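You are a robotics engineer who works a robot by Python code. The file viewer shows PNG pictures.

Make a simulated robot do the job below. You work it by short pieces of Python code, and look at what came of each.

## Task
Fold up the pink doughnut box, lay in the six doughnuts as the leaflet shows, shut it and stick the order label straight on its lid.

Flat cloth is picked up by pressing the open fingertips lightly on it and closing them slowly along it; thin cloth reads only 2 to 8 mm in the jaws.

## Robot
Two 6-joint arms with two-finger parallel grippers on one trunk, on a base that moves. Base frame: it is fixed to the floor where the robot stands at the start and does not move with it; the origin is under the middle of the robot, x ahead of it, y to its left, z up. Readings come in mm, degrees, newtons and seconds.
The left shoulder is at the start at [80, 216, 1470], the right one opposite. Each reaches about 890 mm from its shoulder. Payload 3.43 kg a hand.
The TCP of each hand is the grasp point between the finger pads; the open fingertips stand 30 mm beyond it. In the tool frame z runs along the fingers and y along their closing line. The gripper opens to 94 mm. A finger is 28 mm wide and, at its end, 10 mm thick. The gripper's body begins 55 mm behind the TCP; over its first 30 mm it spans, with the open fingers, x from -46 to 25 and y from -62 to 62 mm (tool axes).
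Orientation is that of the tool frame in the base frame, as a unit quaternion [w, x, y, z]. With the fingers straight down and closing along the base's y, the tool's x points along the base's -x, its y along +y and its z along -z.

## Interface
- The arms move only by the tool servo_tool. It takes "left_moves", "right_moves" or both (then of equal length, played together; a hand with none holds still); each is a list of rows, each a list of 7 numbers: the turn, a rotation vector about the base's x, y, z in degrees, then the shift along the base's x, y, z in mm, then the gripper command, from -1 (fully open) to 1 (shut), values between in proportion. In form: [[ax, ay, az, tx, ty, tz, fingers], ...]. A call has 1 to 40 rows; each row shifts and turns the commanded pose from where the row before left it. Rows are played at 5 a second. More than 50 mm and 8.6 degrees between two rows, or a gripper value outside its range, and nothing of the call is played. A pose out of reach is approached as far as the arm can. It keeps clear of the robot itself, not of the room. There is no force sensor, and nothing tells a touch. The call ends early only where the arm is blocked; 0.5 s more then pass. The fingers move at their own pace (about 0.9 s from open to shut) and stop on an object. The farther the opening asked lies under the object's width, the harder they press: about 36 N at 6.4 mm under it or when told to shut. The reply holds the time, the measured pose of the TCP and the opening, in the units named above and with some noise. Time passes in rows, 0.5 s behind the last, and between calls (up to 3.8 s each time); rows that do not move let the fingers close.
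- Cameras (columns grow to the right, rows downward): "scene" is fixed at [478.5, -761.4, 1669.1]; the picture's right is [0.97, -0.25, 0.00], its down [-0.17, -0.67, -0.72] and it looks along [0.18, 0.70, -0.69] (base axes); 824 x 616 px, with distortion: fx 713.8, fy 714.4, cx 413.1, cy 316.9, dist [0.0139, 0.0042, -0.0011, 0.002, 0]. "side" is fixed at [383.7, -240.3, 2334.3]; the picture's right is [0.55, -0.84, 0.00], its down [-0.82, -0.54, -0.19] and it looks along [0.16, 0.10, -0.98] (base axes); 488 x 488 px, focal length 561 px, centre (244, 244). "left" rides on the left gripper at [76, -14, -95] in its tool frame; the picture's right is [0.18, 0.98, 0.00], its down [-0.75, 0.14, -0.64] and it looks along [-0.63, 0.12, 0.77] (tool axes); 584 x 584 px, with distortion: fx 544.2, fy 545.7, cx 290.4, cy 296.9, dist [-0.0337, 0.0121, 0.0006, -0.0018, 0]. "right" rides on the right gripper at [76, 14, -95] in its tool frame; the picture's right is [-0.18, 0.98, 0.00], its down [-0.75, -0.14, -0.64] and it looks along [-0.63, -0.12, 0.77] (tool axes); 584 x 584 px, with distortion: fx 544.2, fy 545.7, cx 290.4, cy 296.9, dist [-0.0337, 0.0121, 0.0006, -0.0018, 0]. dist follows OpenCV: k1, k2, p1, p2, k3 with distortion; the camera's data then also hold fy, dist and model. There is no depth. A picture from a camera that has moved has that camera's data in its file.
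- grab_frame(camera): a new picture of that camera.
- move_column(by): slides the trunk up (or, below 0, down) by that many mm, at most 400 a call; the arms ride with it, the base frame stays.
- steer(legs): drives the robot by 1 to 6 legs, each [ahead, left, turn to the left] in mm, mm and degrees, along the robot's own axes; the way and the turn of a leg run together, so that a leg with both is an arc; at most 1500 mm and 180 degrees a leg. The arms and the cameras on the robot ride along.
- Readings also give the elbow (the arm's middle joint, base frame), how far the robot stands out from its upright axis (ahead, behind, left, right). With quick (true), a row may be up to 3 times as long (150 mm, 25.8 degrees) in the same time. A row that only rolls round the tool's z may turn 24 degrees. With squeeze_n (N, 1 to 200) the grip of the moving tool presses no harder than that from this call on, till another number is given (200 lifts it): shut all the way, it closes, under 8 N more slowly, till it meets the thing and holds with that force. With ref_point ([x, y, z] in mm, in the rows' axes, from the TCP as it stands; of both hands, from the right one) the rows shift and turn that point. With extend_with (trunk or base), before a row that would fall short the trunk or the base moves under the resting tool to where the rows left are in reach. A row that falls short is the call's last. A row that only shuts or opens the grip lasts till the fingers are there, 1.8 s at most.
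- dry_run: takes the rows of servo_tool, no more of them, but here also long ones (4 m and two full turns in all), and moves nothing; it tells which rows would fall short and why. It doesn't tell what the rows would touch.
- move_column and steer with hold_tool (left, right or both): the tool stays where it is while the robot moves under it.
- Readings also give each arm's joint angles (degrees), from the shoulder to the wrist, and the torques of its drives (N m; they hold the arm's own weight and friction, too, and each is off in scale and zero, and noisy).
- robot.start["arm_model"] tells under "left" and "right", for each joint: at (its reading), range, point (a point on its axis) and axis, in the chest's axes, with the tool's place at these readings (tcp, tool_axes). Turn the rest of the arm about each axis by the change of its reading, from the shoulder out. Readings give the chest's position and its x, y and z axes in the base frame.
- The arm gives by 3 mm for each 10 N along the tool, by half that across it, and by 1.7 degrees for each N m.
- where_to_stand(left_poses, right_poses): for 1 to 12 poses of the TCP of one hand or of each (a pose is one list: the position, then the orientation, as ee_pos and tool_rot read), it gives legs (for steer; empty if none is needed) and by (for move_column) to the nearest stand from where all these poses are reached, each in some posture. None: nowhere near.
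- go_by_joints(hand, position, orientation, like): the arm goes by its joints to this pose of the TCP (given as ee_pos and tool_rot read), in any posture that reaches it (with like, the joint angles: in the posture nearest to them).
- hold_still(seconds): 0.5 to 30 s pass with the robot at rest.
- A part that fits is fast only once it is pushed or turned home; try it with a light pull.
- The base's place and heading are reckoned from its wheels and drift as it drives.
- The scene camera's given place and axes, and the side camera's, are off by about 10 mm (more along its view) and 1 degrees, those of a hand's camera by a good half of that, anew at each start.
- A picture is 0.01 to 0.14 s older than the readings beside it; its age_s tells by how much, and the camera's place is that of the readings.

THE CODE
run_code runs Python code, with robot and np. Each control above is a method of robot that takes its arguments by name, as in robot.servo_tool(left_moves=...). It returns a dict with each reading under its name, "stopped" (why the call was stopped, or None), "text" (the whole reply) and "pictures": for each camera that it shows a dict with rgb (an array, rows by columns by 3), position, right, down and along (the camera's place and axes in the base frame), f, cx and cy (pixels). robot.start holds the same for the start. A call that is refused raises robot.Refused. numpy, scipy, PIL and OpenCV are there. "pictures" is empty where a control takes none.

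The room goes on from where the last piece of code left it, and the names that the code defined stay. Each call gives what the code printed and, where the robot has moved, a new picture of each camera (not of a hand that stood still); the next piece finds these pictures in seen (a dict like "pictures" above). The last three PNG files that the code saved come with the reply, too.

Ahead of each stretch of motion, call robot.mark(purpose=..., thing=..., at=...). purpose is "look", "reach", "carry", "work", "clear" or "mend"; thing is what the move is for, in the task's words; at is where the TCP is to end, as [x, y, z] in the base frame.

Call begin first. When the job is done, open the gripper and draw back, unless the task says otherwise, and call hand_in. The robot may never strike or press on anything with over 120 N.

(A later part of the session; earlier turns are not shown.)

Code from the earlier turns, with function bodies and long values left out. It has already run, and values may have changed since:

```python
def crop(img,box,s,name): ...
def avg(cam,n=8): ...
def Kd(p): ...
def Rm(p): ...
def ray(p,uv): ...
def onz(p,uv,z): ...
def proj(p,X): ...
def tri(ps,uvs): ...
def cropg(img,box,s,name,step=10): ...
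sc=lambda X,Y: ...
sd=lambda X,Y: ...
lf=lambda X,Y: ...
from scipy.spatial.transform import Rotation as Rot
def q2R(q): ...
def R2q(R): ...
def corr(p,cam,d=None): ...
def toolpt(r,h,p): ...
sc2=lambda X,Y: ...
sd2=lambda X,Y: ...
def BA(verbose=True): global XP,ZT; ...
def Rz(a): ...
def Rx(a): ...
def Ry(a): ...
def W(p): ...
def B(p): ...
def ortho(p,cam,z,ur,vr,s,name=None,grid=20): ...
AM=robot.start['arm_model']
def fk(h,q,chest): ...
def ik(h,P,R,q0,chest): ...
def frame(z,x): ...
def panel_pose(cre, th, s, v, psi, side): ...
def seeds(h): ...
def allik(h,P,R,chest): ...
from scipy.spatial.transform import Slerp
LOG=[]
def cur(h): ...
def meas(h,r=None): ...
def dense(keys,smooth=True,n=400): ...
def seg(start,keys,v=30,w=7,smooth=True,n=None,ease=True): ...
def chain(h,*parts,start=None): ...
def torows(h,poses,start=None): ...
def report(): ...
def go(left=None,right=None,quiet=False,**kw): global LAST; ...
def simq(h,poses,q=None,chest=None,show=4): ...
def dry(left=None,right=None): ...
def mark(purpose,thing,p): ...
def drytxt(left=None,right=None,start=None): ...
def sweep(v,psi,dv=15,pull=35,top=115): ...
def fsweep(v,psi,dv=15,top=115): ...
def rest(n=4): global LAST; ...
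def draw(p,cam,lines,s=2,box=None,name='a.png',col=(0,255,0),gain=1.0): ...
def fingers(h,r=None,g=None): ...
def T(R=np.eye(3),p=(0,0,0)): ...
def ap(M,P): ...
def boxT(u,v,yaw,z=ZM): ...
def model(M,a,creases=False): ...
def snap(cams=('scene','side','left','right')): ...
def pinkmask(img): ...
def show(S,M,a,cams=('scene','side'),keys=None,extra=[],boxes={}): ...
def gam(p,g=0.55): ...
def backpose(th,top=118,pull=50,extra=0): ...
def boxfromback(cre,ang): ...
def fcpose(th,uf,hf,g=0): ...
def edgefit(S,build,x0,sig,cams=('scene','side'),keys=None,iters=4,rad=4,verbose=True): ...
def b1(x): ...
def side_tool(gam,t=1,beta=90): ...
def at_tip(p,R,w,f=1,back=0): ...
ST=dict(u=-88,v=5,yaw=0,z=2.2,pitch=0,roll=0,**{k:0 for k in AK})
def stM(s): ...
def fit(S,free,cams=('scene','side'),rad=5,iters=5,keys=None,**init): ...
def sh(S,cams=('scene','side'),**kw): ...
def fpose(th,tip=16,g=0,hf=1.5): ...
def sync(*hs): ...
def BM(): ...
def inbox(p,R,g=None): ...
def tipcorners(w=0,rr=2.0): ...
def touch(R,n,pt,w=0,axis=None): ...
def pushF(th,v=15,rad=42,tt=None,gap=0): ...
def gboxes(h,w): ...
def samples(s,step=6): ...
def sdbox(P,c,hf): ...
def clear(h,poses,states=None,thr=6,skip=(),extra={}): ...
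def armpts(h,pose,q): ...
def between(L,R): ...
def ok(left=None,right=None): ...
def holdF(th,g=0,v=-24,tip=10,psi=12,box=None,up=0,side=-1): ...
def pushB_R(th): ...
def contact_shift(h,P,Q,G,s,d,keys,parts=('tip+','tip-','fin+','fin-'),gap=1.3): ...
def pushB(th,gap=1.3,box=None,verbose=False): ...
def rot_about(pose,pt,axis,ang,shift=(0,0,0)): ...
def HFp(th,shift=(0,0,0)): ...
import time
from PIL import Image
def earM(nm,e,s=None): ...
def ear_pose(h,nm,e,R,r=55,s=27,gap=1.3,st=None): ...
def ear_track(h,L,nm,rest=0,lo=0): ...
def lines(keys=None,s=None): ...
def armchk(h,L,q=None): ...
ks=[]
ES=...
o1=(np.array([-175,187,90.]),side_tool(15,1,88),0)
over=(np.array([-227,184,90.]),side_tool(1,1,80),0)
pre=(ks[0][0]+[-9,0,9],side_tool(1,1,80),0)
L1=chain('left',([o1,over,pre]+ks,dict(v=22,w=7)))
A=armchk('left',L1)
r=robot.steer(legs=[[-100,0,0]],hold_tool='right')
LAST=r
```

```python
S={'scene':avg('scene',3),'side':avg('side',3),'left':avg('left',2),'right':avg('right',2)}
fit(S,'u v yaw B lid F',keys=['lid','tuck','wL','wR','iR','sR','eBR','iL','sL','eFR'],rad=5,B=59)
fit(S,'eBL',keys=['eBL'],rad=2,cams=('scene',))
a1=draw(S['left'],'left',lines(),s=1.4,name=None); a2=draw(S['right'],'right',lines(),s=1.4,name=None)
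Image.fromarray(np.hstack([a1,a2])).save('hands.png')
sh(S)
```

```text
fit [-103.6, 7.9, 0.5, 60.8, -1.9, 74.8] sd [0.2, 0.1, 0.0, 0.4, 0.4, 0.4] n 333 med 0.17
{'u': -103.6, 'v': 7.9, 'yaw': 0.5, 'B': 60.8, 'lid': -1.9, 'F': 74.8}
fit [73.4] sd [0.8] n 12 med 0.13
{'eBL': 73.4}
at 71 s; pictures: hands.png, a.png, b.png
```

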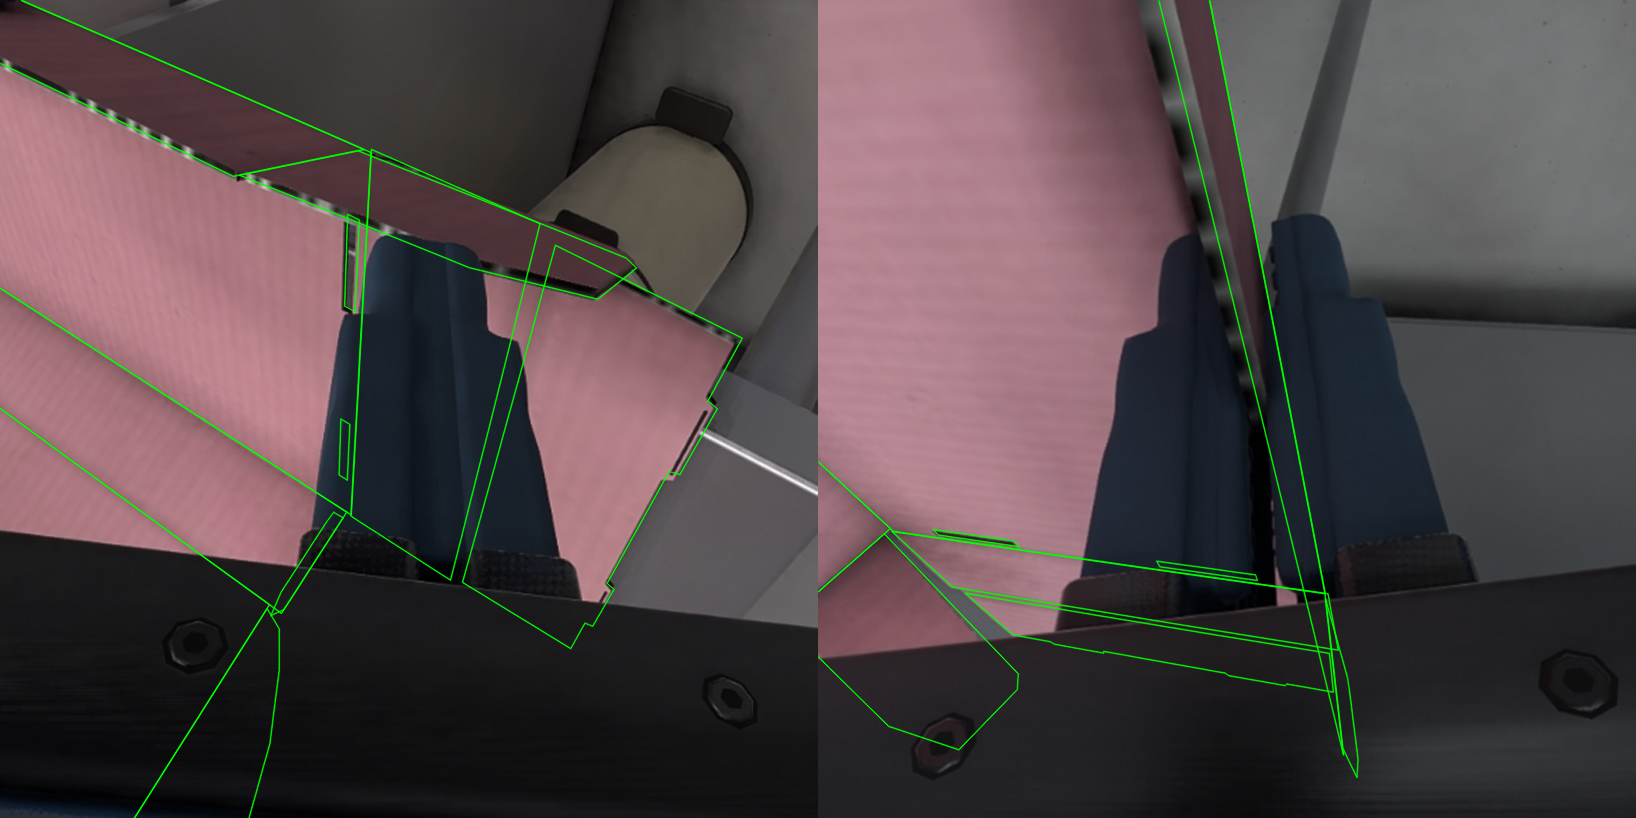

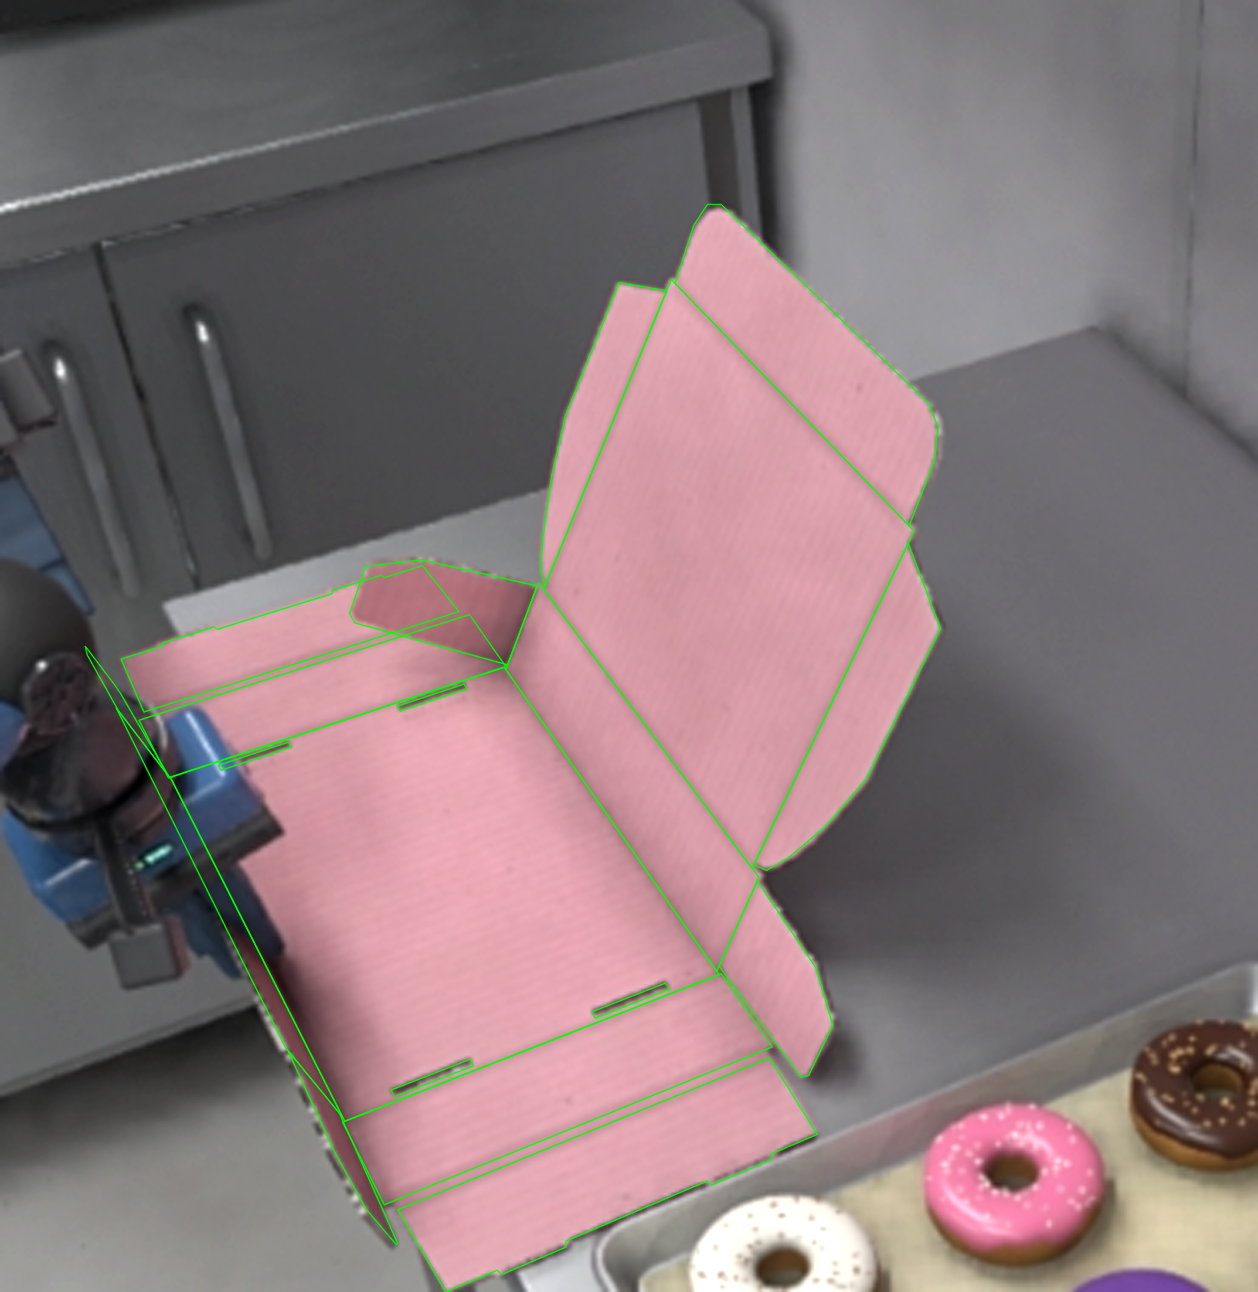

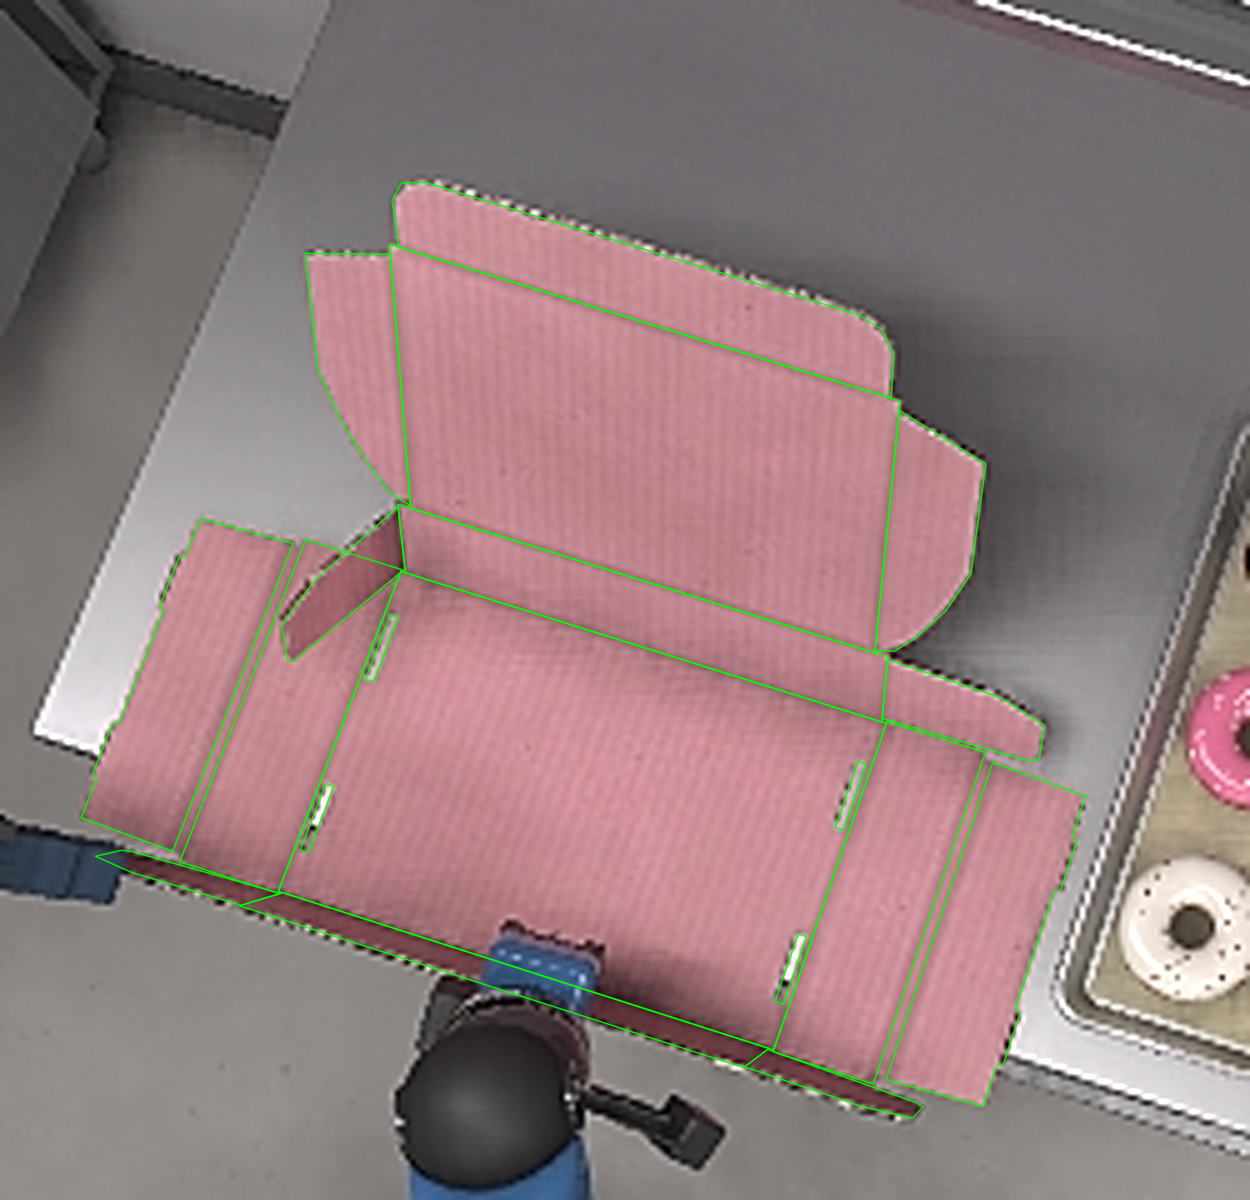

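```python
ks=[];ES=[(-2,32,102,32,57),(20,32,102,30,55),(45,32,101,28,55),(70,32,100,26,55),(90,32,99,25,55),(110,32,98,25,55),(135,32,97,25,55),(160,32,96,25,55)]
for e,gm,be,s_,r_ in ES:
    k,loc=ear_pose('left','eFL',e,side_tool(gm,1,be),s=s_,r=r_); ks.append(k); print(e,k[0],loc)
o1=(np.array([-233,216,88.]),side_tool(33,1,101),0)
pre=(ks[0][0]+[-12,1,8],ks[0][1],0)
L1=chain('left',([o1,pre]+ks,dict(v=20,w=7)))
A=armchk('left',L1)
for x,a in zip(L1,A): print(x[0],a)
clear('left',L1[:3]); between(L1,[cur('right')])
if ok(left=L1):
    mark('work','front-left ear of the doughnut box',L1[-1][0])
    go(left=L1); S1=snap(('scene','side','left'))
    Ls=[]
    for e in(150,160,170):
        a=dict(ST);a['eFL']=e; Ls+=lines(['eFL'],a)
    ST['eFL']=160
    draw(S1['side'],'side',lines(),s=5,box=(0,100,250,340),name='a.png')
    draw(S1['left'],'left',Ls+lines(['F']),s=1.5,name='b.png')
```

```text
-2 [-225.1  209.5   49.8] [-37.4  80.    0. ]
20 [-205.   211.1   53.2] [-32.5  50.7   0. ]
45 [-181.1  205.6   57.6] [-28.5  57.   -0. ]
70 [-160.3  187.5   61.1] [-26.4  65.1   0. ]
90 [-151.   165.7   62.5] [-26.5  58.5  -0. ]
110 [-148.4  149.8   63.1] [-28.2  45.3   0. ]
135 [-152.9  127.8   61.8] [-28.9  52.3  -0. ]
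160 [-168.3  107.9   57.5] [-29.3  60.8  -0. ]
[-227.2  216.7   90.7] [   5.2  199.1  -41.   192.  -109.8]
[-235.7  213.9   77.5] [   8.1  186.6  -49.9  181.6 -106.9]
[-237.1  210.6   58.3] [  12.1  181.   -54.7  177.  -102.9]
[-221.4  209.7   50.1] [  14.2  193.1  -46.9  187.5 -100.8]
[-202.2  211.    53.7] [  14.2  208.9  -35.2  200.5 -100.8]
[-183.6  206.5   57.2] [  14.4  223.7  -23.6  212.2 -100.6]
[-167.5  196.1   60. ] [  15.   234.4  -14.2  220.1 -100. ]
[-156.2  180.3   61.7] [ 16.  239.9  -8.4 223.8 -99. ]
[-150.1  161.8   62.7] [ 17.  241.6  -5.7 224.6 -98. ]
[-149.1  142.5   63. ] [ 17.8 240.6  -5.9 223.5 -97.2]
[-154.6  123.9   61.3] [ 18.9 235.2 -11.6 220.  -96.1]
[-163.4  112.4   58.9] [ 19.7 229.  -19.6 216.4 -95.3]
[-168.3  107.9   57.5] [ 20.1 225.7 -24.  214.5 -94.9]
left near: {}
between hands (78, 12)
left hand would fall short: row 3 (row 3: the arm would meet the robot's body; short by 14.0 mm and 1.0 degrees; another posture of the arm reaches the last pose; with extend_with the robot looks for a place from which the rows are in reach)
at 71 s; pictures: scene, side
```

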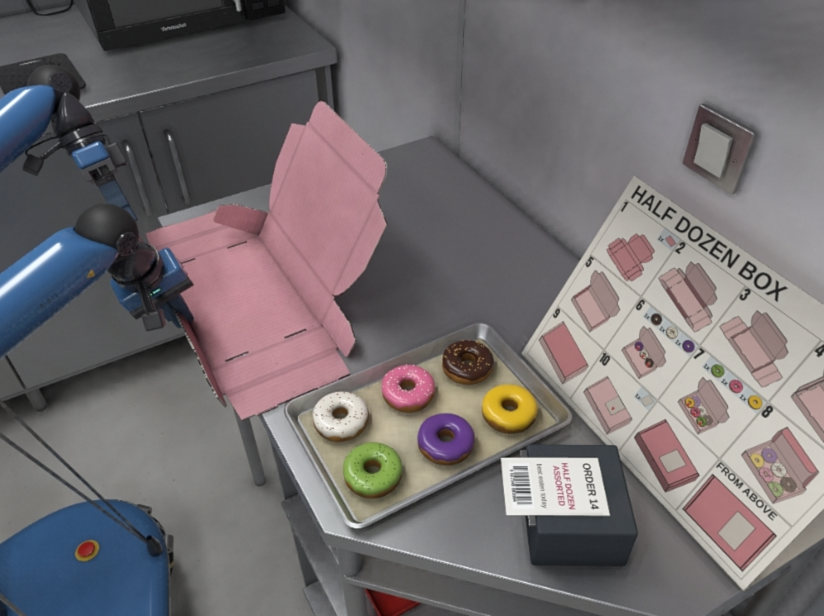

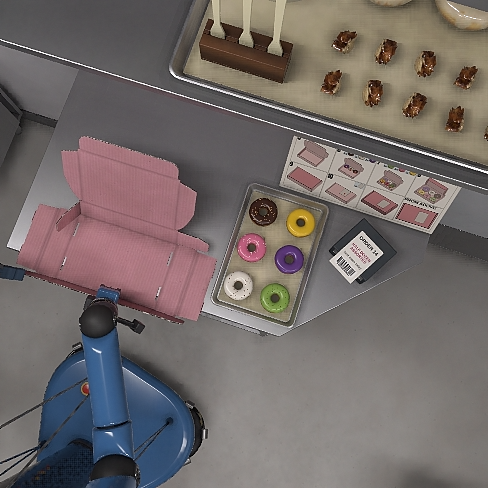

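```python
ks=[];ES=[(-2,29,95,33,55),(20,30,95,30,55),(45,31,95,28,55),(70,32,95,26,55),(90,32,95,25,55),(110,32,95,25,55),(135,32,95,25,55),(160,32,95,25,55)]
for e,gm,be,s_,r_ in ES:
    k,loc=ear_pose('left','eFL',e,side_tool(gm,1,be),s=s_,r=r_); ks.append(k)
o1=(np.array([-231,214,88.]),side_tool(30,1,96),0)
pre=(ks[0][0]+[-10,1,8],ks[0][1],0)
L1=chain('left',([o1,pre]+ks,dict(v=20,w=7)))
A=armchk('left',L1); print(A[:,0].min(),A[:,1].min(),[x[0] for x in L1[:4]])
clear('left',L1[:3])
if ok(left=L1):
    mark('work','front-left ear of the doughnut box',L1[-1][0])
    go(left=L1); S1=snap(('scene','side','left'))
    Ls=[]
    for e in(150,160,170):
        a=dict(ST);a['eFL']=e; Ls+=lines(['eFL'],a)
    ST['eFL']=160
    draw(S1['side'],'side',lines(),s=5,box=(0,100,250,340),name='a.png')
    draw(S1['left'],'left',Ls+lines(['F']),s=1.5,name='b.png')
```

```text
4.069098887366977 195.11453342479666 [array([-226.9,  215.6,   90.4]), array([-233.3,  210.8,   77.1]), array([-234.2,  207.1,   58.3]), array([-217.6,  207.3,   51.8])]
left near: {}
left at [-166.1  108.    57.1] err [ 1.9  0.1 -0.4] rot err [-0.2  0.1 -0.1] g 0.2 q [22.8, -5.9, 0.0, 103.6, 32.7, -96.3, -4.5] tq [0.11, 6.98, -1.0, 5.82, 0.72, 0.03, -0.17]
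right at [-202.6  -17.5   41.1] err [ 3.9 -0.3  0.2] rot err [ 0.1 -1.  -0.3] g 6.8 q [-42.2, 6.5, 0.0, 90.0, 4.2, -77.1, -65.3] tq [-1.73, 10.61, -0.64, 6.39, 0.36, 0.45, 0.06]
t 74.0 chest [-97.3, 0.4, 1469.8] stopped None
at 74 s; pictures: scene, left, side, a.png, b.png
```

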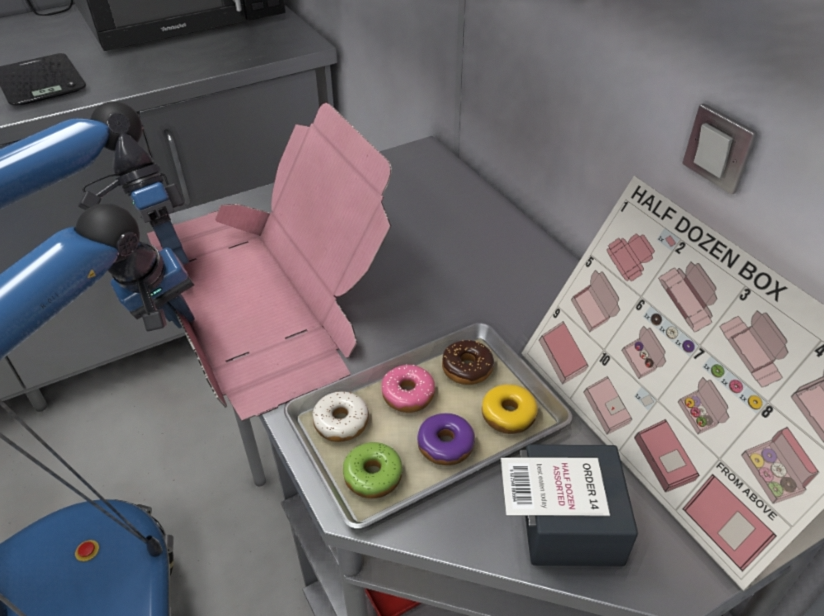

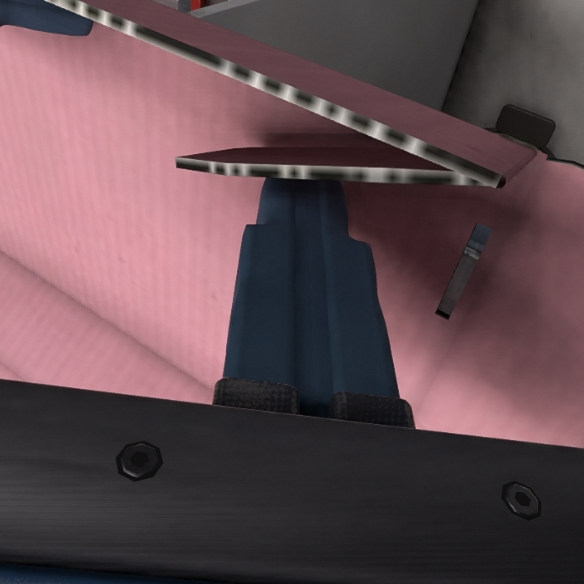

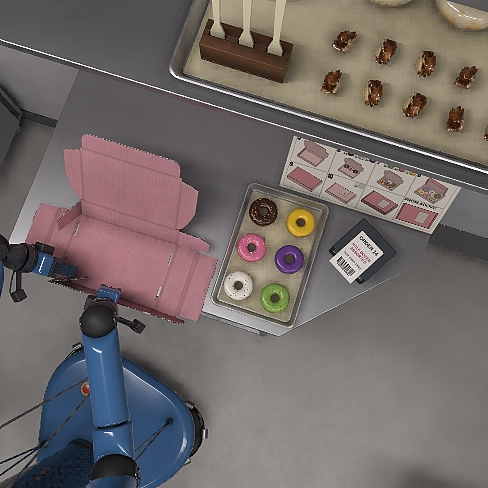

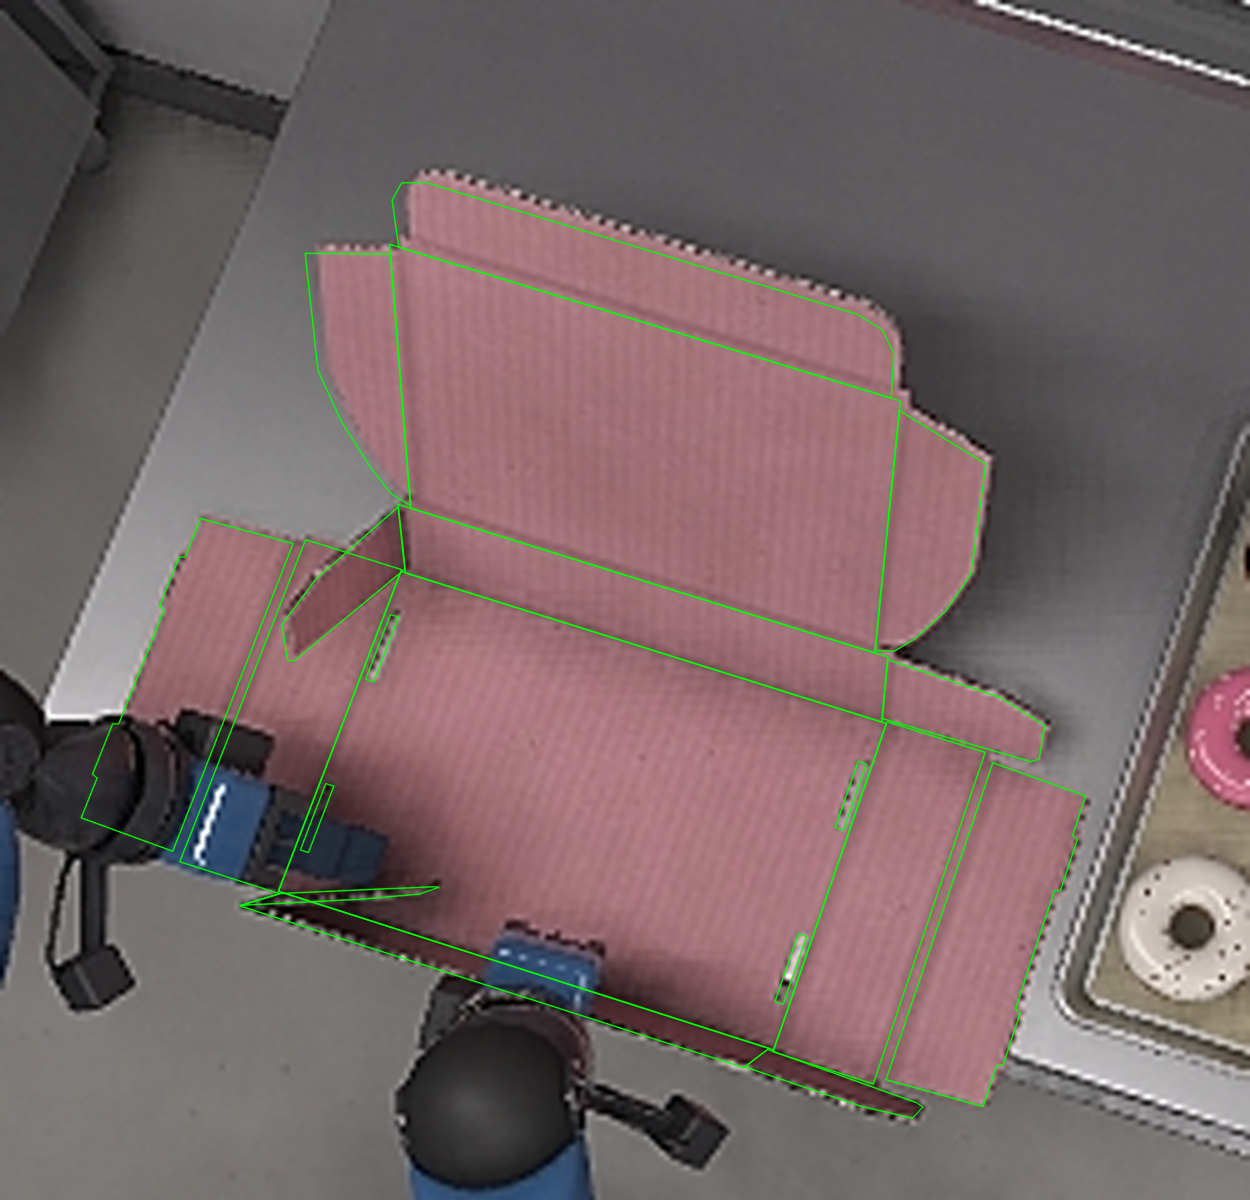

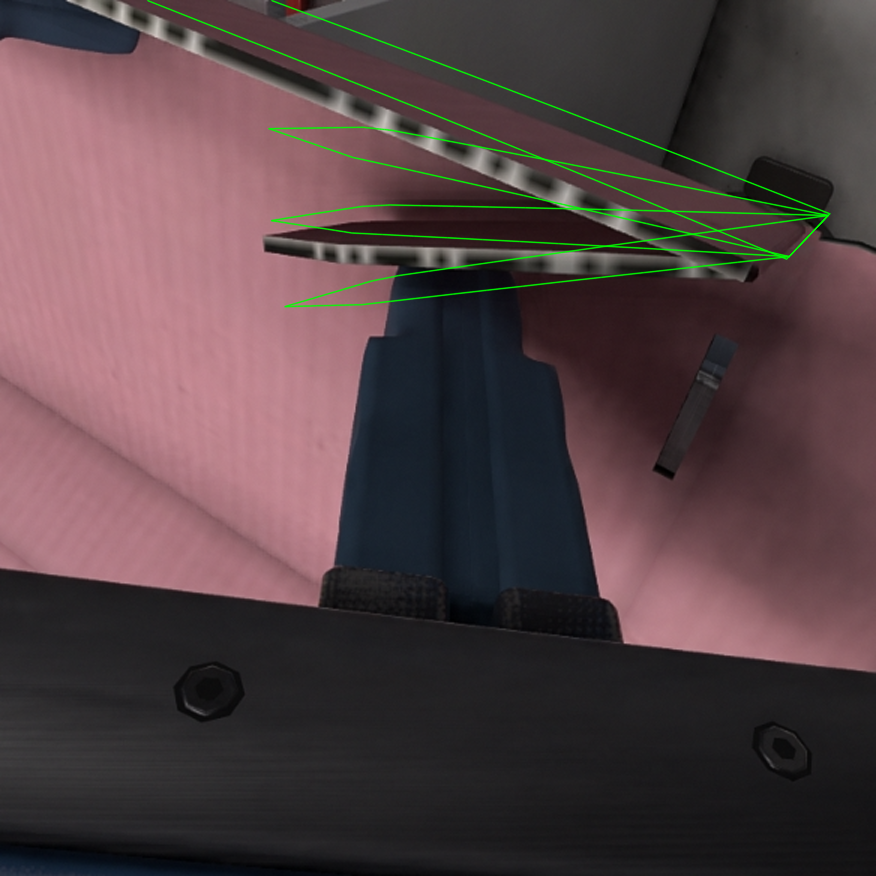

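```python
fit(S1,'u v yaw B lid F',keys=['lid','tuck','wL','wR','iR','sR','eBR','eFR'],rad=5,B=58.5)
print(LAST['t'])
r1=robot.grab_frame(camera='scene'); print(r1['text'][:300])
S2={'scene':avg('scene',2),'side':avg('side',2)}
fit(S2,'u v yaw B lid F',keys=['lid','tuck','wL','wR','iR','sR','eBR','eFR'],rad=4)
print(robot.grab_frame(camera='scene')['t'])
```

```text
fit [-103.1, 6.3, 0.3, 58.7, -1.1, 75.2] sd [0.3, 0.2, 0.0, 0.5, 0.6, 0.5] n 279 med 0.18
{'u': -103.1, 'v': 6.3, 'yaw': 0.3, 'B': 58.7, 'lid': -1.1, 'F': 75.2}
74.0
taken
fit [-103.1, 6.3, 0.3, 58.7, -1.0, 75.2] sd [0.3, 0.2, 0.0, 0.5, 0.6, 0.4] n 279 med 0.17
{'u': -103.1, 'v': 6.3, 'yaw': 0.3, 'B': 58.7, 'lid': -1.0, 'F': 75.2}
Traceback (most recent call last):
  File "code73", line 6, in <module>
    print(robot.grab_frame(camera='scene')['t'])
          ~~~~~~~~~~~~~~~~~~~~~~~~~~~~~~~~^^^^^
KeyError: 't'
at 74 s; pictures: none, as the robot has not moved
```

```python
from scipy.optimize import minimize
def ear_eq(phi,al0,ratio=5.5,rest=73,x0=None):
    S_=np.array([35,47,49,51.]);E_=np.array([85,60,30,0.])
    def pts(x):
        al,de=np.radians(x); return E_*np.sin(de)+2.5, 1.4+S_*np.cos(al)+E_*np.cos(de)*np.sin(al)
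    f=np.radians(phi); c3=np.array([5.5*np.sin(f/2),55.4+5.5*np.cos(f/2)]); n=np.array([np.cos(f),-np.sin(f)])
    def con(x):
        X,Z=pts(x); return ((X-c3[0])*n[0]+(Z-c3[1])*n[1]-1.3)[:3]
    def en(x): return .5*ratio*(x[0]-al0)**2*0.85+.5*(x[1]+90-rest)**2
    s=minimize(lambda x:en(x)/100,x0 if x0 is not None else [al0,0],constraints=[{'type':'ineq','fun':con}],bounds=[(-2,60),(0,80)],method='SLSQP')
    return s.x,pts(s.x)[0][0]
for al0 in(15,25,32,38,44):
  for ratio in(3,5.5):
    x=None;o=[]
    for phi in range(20,111,10):
        x,X=ear_eq(phi,al0,ratio,x0=x); o.append('%d:%2.0f/%2.0f'%(phi,x[0],X))
    print(al0,ratio,' '.join(o))
```

```text
15 3 20:14/ 2 30:12/ 2 40:11/ 2 50:11/ 2 60:10/ 2 70:10/ 2 80:10/ 2 90:10/ 2 100:10/ 2 110:10/ 2
15 5.5 20:14/ 3 30:13/ 3 40:12/ 4 50:11/ 3 60:10/ 2 70:10/ 3 80:10/ 2 90:10/ 2 100:10/ 2 110:10/ 2
25 3 20:23/ 6 30:22/ 9 40:20/11 50:18/12 60:14/ 9 70:10/ 3 80:10/ 2 90:10/ 2 100:10/ 2 110:10/ 2
25 5.5 20:24/ 6 30:23/ 9 40:22/12 50:21/15 60:19/18 70:14/16 80:10/ 2 90:10/ 2 100:10/ 2 110:10/ 2
32 3 20:31/ 8 30:30/12 40:28/16 50:25/20 60:20/21 70:13/12 80:10/ 2 90:10/ 2 100:10/ 2 110:10/ 2
32 5.5 20:31/ 8 30:31/13 40:30/17 50:29/22 60:27/28 70:22/33 80:11/11 90:10/ 2 100:10/ 2 110:10/ 3
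38 3 20:37/10 30:36/14 40:35/19 50:33/25 60:29/31 70:18/26 80:10/ 3 90:10/ 2 100:10/ 2 110:10/ 2
38 5.5 20:37/10 30:37/15 40:36/20 50:36/27 60:34/35 70:33/45 80:33/59 90:41/74 100:42/84 110:60/86
44 3 20:43/11 30:41/16 40:40/21 50:41/29 60:40/37 70:39/48 80:42/61 90:42/74 100:50/83 110:60/86
44 5.5 20:43/11 30:43/16 40:42/22 50:41/29 60:41/37 70:41/48 80:42/61 90:42/74 100:47/84 110:60/86
at 74 s; pictures: none, as the robot has not moved
```

```python
def ear_grip(nm,Bw,e,up=0,g=0,lean=30,r=60,s=45):
    a=dict(ST); a[nm[1]]=Bw; Me,sg,t=earM(nm,e,a); x=sg*Me[:3,0]; y=t*Me[:3,1]; c,sn=np.cos(np.radians(lean)),np.sin(np.radians(lean))
    R=frame(-(c*x+sn*y),(c*y-sn*x)*sg)
    return ap(Me,[sg*s,t*r,0])-R[:,2]*up,R,g
sync('left')
k110=ear_pose('left','eFL',112,side_tool(28,1,94),s=30)[0]; k135=ear_pose('left','eFL',135,side_tool(31,1,95),s=26)[0]
pre=ear_grip('eBL',55,73.4,up=48,g=32)
print(pre)
m1=(np.array([-130,160,88.]),side_tool(22,1,93),0)
m2=((m1[0]+pre[0])/2+[-15,0,16],None,20)
L1=chain('left',('wait',dict(n=10)),([k135,k110,m1,m2[:1]+(Slerp([0,1],Rot.from_matrix([m1[1],pre[1]]))(.5).as_matrix(),20),pre],dict(v=24,w=7)))
for x in L1[9:]: print(x[0],x[2])
clear('left',L1[14:],[{'B':56,'eFL':95}]*len(L1[14:])); A=armchk('left',L1); print(A[:,0].min(),A[:,1].min())
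if ok(left=L1):
    mark('work','front-left ear of the doughnut box',L1[0][0]); 
    mark('reach','back-left ear of the doughnut box',L1[-1][0])
    go(left=L1); S={'scene':avg('scene',2),'side':avg('side',2),'left':avg('left',1)}
    fit(S,'u v yaw B lid F',keys=['lid','tuck','wR','iR','sR','eBR','eFR'],rad=5,B=55.5)
    Ls=[]
    for e in(75,85,95,105):
        a=dict(ST);a['eFL']=e; Ls+=lines(['eFL'],a)
    ST['eFL']=90
    draw(S['side'],'side',Ls+lines(['F','eBL','B']),s=9,box=(0,180,130,310),name='a.png')
    draw(S['left'],'left',lines(),s=1.5,name='b.png')
```

```text
(array([-31.2, 163.1, 119.3]), array([[-1. ,  0.2, -0.1],
       [ 0.2,  1. , -0.1],
       [ 0.1, -0.2, -1. ]]), 32)
[-166.1  108.    57.1] 0.0
[-157.7  116.2   59.7] 0.0
[-149.5  133.1   64.7] 0.0
[-142.9  151.4   73.6] 0.0
[-129.6  160.    88.4] 0.23715182333231205
[-116.   160.9  105.6] 8.918882387789221
[-99.2 161.5 119.2] 18.213252408648003
[-77.3 162.1 119.6] 23.95267084578599
[-55.4 162.7 119.5] 28.02385783078507
[-38.9 163.  119.4] 30.778455106158088
[-31.2 163.1 119.3] 32.0
left near: {}
1.526220963517403 229.41788894177662
left at [-30.2 162.3 119.3] err [ 1.1 -0.9  0. ] rot err [-0. -0.  0.] g 31.6 q [17.2, 22.5, 0.0, 83.5, 8.8, -112.0, -12.9] tq [-0.1, 16.68, -0.96, 6.16, 0.12, -0.21, -0.1]
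right at [-202.3  -17.2   41.1] err [4.2 0.1 0.2] rot err [ 0.1 -1.  -0.3] g 6.8 q [-42.1, 6.6, 0.0, 90.0, 4.2, -77.1, -65.4] tq [-1.39, 10.25, -0.14, 5.79, 0.16, 0.41, 0.12]
t 79.2 chest [-97.1, 0.6, 1469.8] stopped None
fit [-103.4, 6.9, 0.6, 58.9, -1.7, 75.2] sd [0.4, 0.2, 0.1, 0.6, 0.7, 0.5] n 225 med 0.17
{'u': -103.4, 'v': 6.9, 'yaw': 0.6, 'B': 58.9, 'lid': -1.7, 'F': 75.2}
at 79 s; pictures: scene, left, side, a.png, b.png
```

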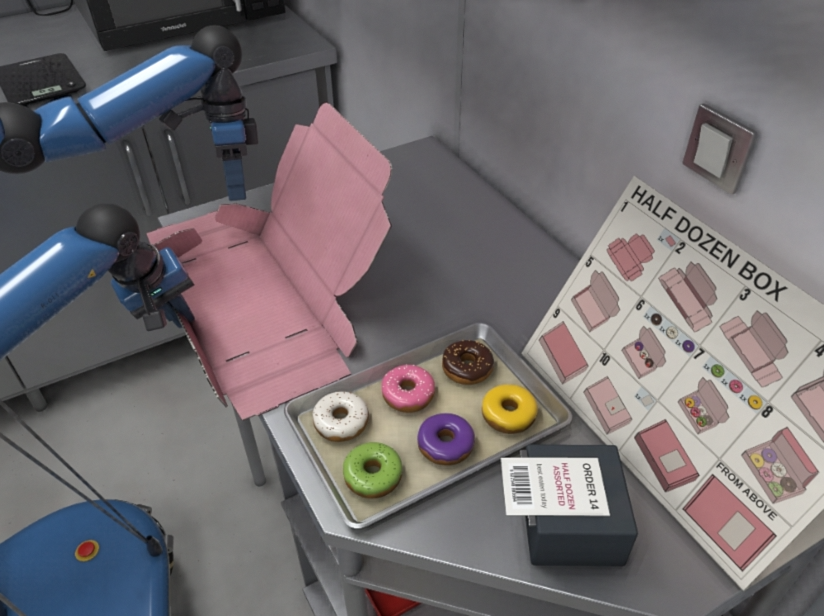

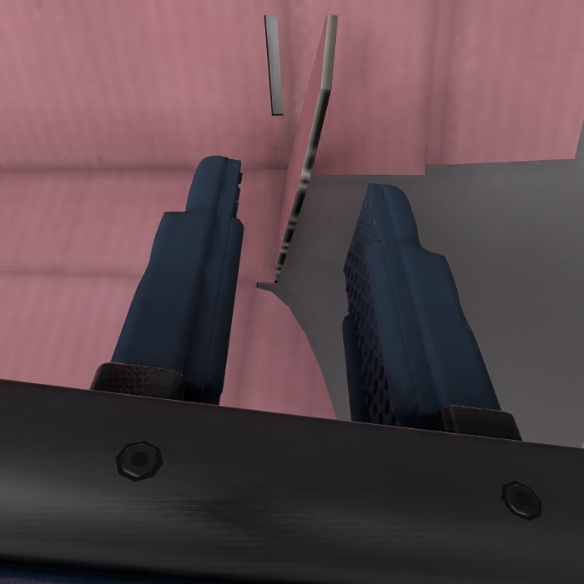

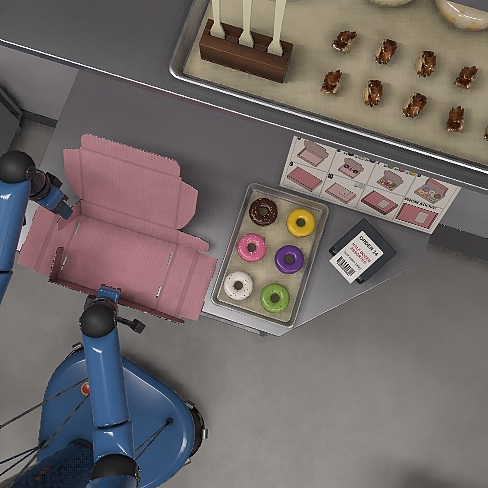

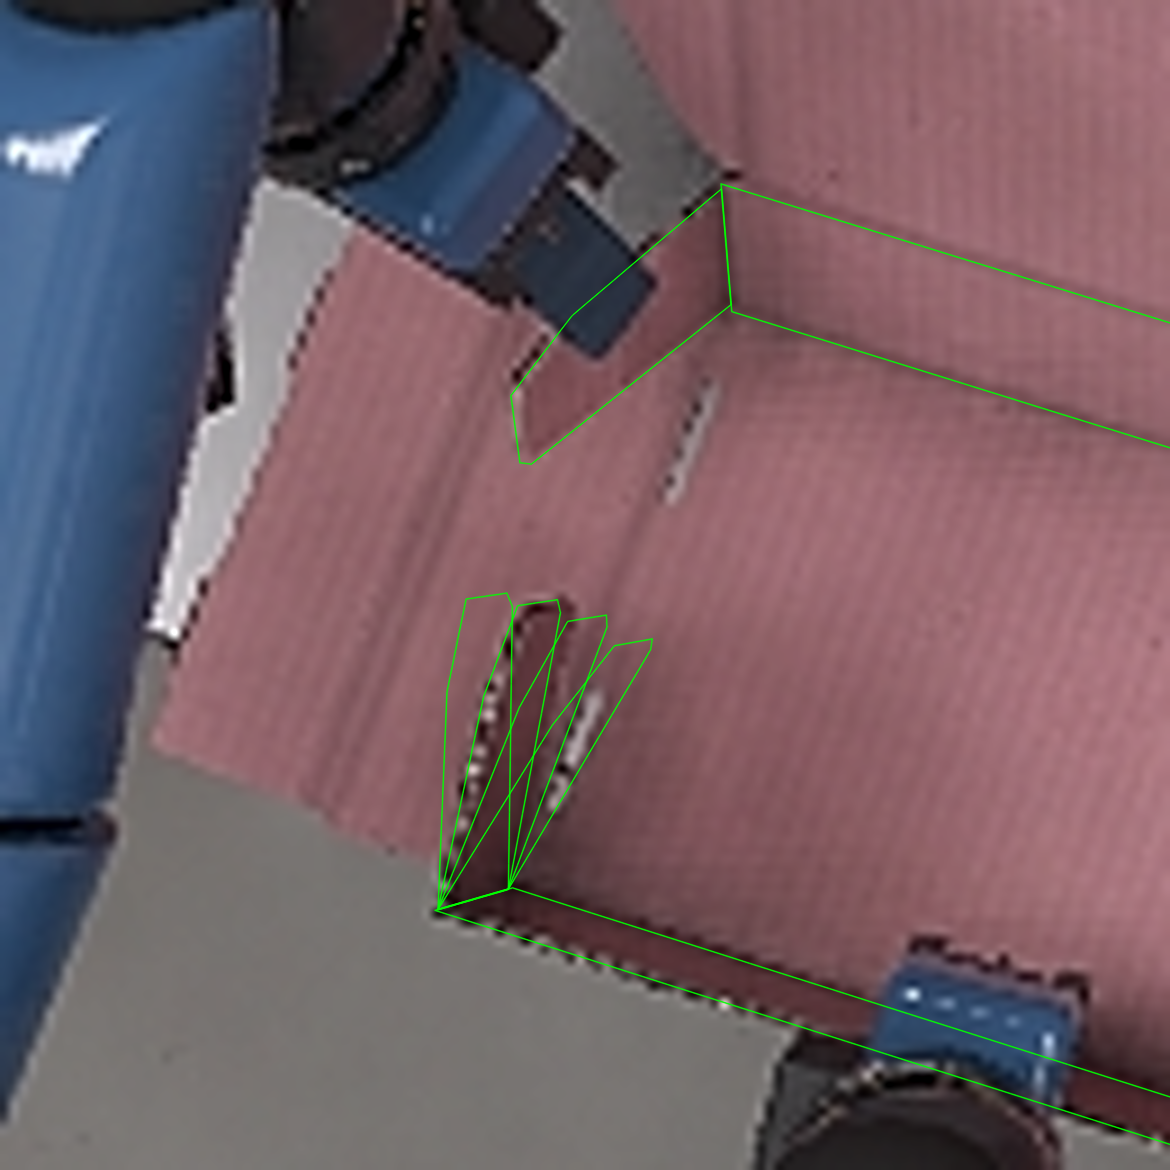

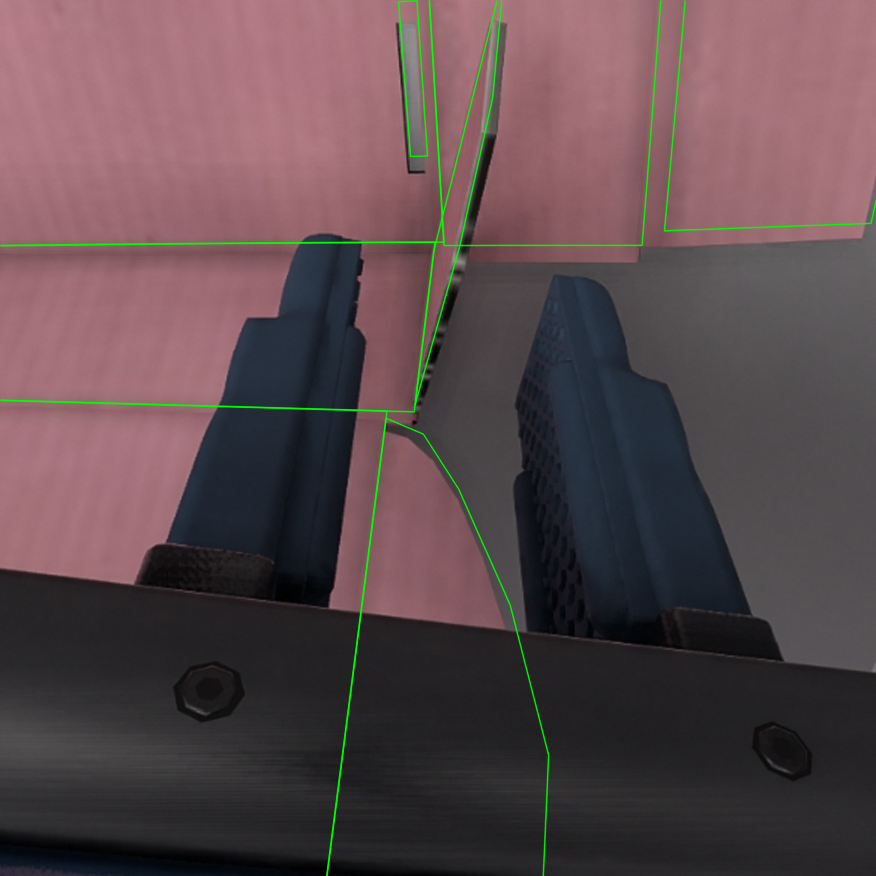

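```python
ST['eFL']=86
def ear_sim(al0,aleq,mu,ratio,rest=73,fr=6,phis=np.arange(0,171,1.0)):
    S_=np.array([35,47,51.]);E_=np.array([85,60,3.]); ke=45.; kw=ke*ratio*0.88   # N mm/rad
    def pts(x,S_=S_,E_=E_):
        al,de=x; return np.c_[E_*np.sin(de)+2.5, 1.4+S_*np.cos(al)+E_*np.cos(de)*np.sin(al), S_*np.sin(al)-E_*np.cos(de)*np.cos(al)]
    def loc(x,f):
        P=pts(x); c3=np.array([5.5*np.sin(f/2),55.4+5.5*np.cos(f/2)]); d=P[:,:2]-c3
        return d@[np.cos(f),-np.sin(f)]-1.3, np.c_[d@[np.sin(f),np.cos(f)],P[:,2]]
    bot=lambda x:pts(x,np.array([3.]),np.array([81.]))[0]
    x=np.radians([al0,0.]); N=np.zeros(3); Nb=0; fp=0; out=[]; kp=30.
    for f in np.radians(phis):
        t0=loc(x,fp)[1]; x0=x.copy(); b0=bot(x)
        for it in range(3):
            def en(y):
                g,t=loc(y,f); b=bot(y); g=np.where(t[:,0]>54,0,g)
                return (.5*kw*(y[0]-np.radians(aleq))**2+.5*ke*(y[1]+np.radians(90-rest))**2+.5*kp*(np.minimum(g[:2],0)**2).sum()+.5*kp*min(b[1]-2.7,0)**2+.5*3e4*min(y[1],0)**2
                  +mu*(N[:2]*np.sqrt(((t-t0)[:2]**2).sum(1)+1e-4)).sum()+mu*Nb*np.sqrt(((b-b0)[[0,2]]**2).sum()+1e-4)+kw*np.radians(fr)*np.sqrt((y[0]-x0[0])**2+1e-7)+ke*np.radians(fr)*np.sqrt((y[1]-x0[1])**2+1e-7))
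            x=minimize(en,x,method='Nelder-Mead',options=dict(xatol=1e-5,fatol=1e-6,initial_simplex=[x,x+[.004,0],x+[0,.004]])).x
            N=.5*N+.5*kp*np.maximum(-loc(x,f)[0],0); Nb=.5*Nb+.5*kp*max(2.7-bot(x)[1],0)
        fp=f; out.append((np.degrees(f),np.degrees(x[0]),pts(x)[0,0],N[:2].sum()))
        if pts(x)[0,0]>56 or N[:2].sum()>25: break
    return np.array(out)
t0=time.time()
for al0,ratio in((31,3.5),(31,5.5),(31,8),(24,5.5),(24,8)):
    for mu in(0.2,0.5,0.9):
        o=ear_sim(al0,31,mu,ratio,phis=np.arange(0,161,2.0))
        print(al0,ratio,mu,'end',o[-1].round(0),'max x',o[:,2].max().round(0),' '.join('%d:%.0f/%.0f'%tuple(r[:3]) for r in o[20::10]),round(time.time()-t0))
```

```text
31 3.5 0.2 end [160.  13.   2.   1.] max x 41.0 40:31/18 59:28/30 80:19/41 100:10/2 119:10/2 140:11/2 160:13/2 2
31 3.5 0.5 end [160.  13.   2.   1.] max x 48.0 40:30/17 59:27/29 80:19/42 100:5/48 119:10/2 140:10/2 160:13/2 4
31 3.5 0.9 end [88. 15. 45. 26.] max x 45.0 40:30/17 59:27/28 80:19/41 5
31 5.5 0.2 end [160.  14.   2.   1.] max x 54.0 40:31/18 59:30/31 80:22/48 100:10/2 119:10/2 140:11/2 160:14/2 7
31 5.5 0.5 end [110.  -2.  54.  45.] max x 55.0 40:31/17 59:28/30 80:20/45 100:4/55 8
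31 5.5 0.9 end [84. 18. 44. 25.] max x 44.0 40:30/17 59:27/29 80:20/42 9
31 8 0.2 end [84. 22. 57.  4.] max x 57.0 40:31/18 59:31/32 80:25/52 10
31 8 0.5 end [92. 12. 56.  9.] max x 56.0 40:31/18 59:29/30 80:21/47 11
31 8 0.9 end [82. 19. 44. 27.] max x 44.0 40:30/17 59:28/29 80:20/43 12
24 5.5 0.2 end [160.  14.   2.   1.] max x 45.0 40:25/14 59:25/27 80:19/42 100:10/2 119:10/2 140:11/2 160:14/2 14
24 5.5 0.5 end [160.  13.   2.   1.] max x 42.0 40:25/14 59:24/25 80:17/37 100:5/42 119:10/2 140:11/2 160:13/2 16
24 5.5 0.9 end [84. 15. 34. 26.] max x 34.0 40:25/14 59:22/23 80:17/33 17
24 8 0.2 end [94. 10. 56.  6.] max x 56.0 40:25/14 59:25/27 80:21/47 18
24 8 0.5 end [114.  -2.  43.  34.] max x 47.0 40:25/14 59:25/26 80:18/39 100:5/47 20
24 8 0.9 end [82. 16. 34. 29.] max x 34.0 40:25/14 59:23/24 80:17/33 20
at 79 s; pictures: none, as the robot has not moved
```

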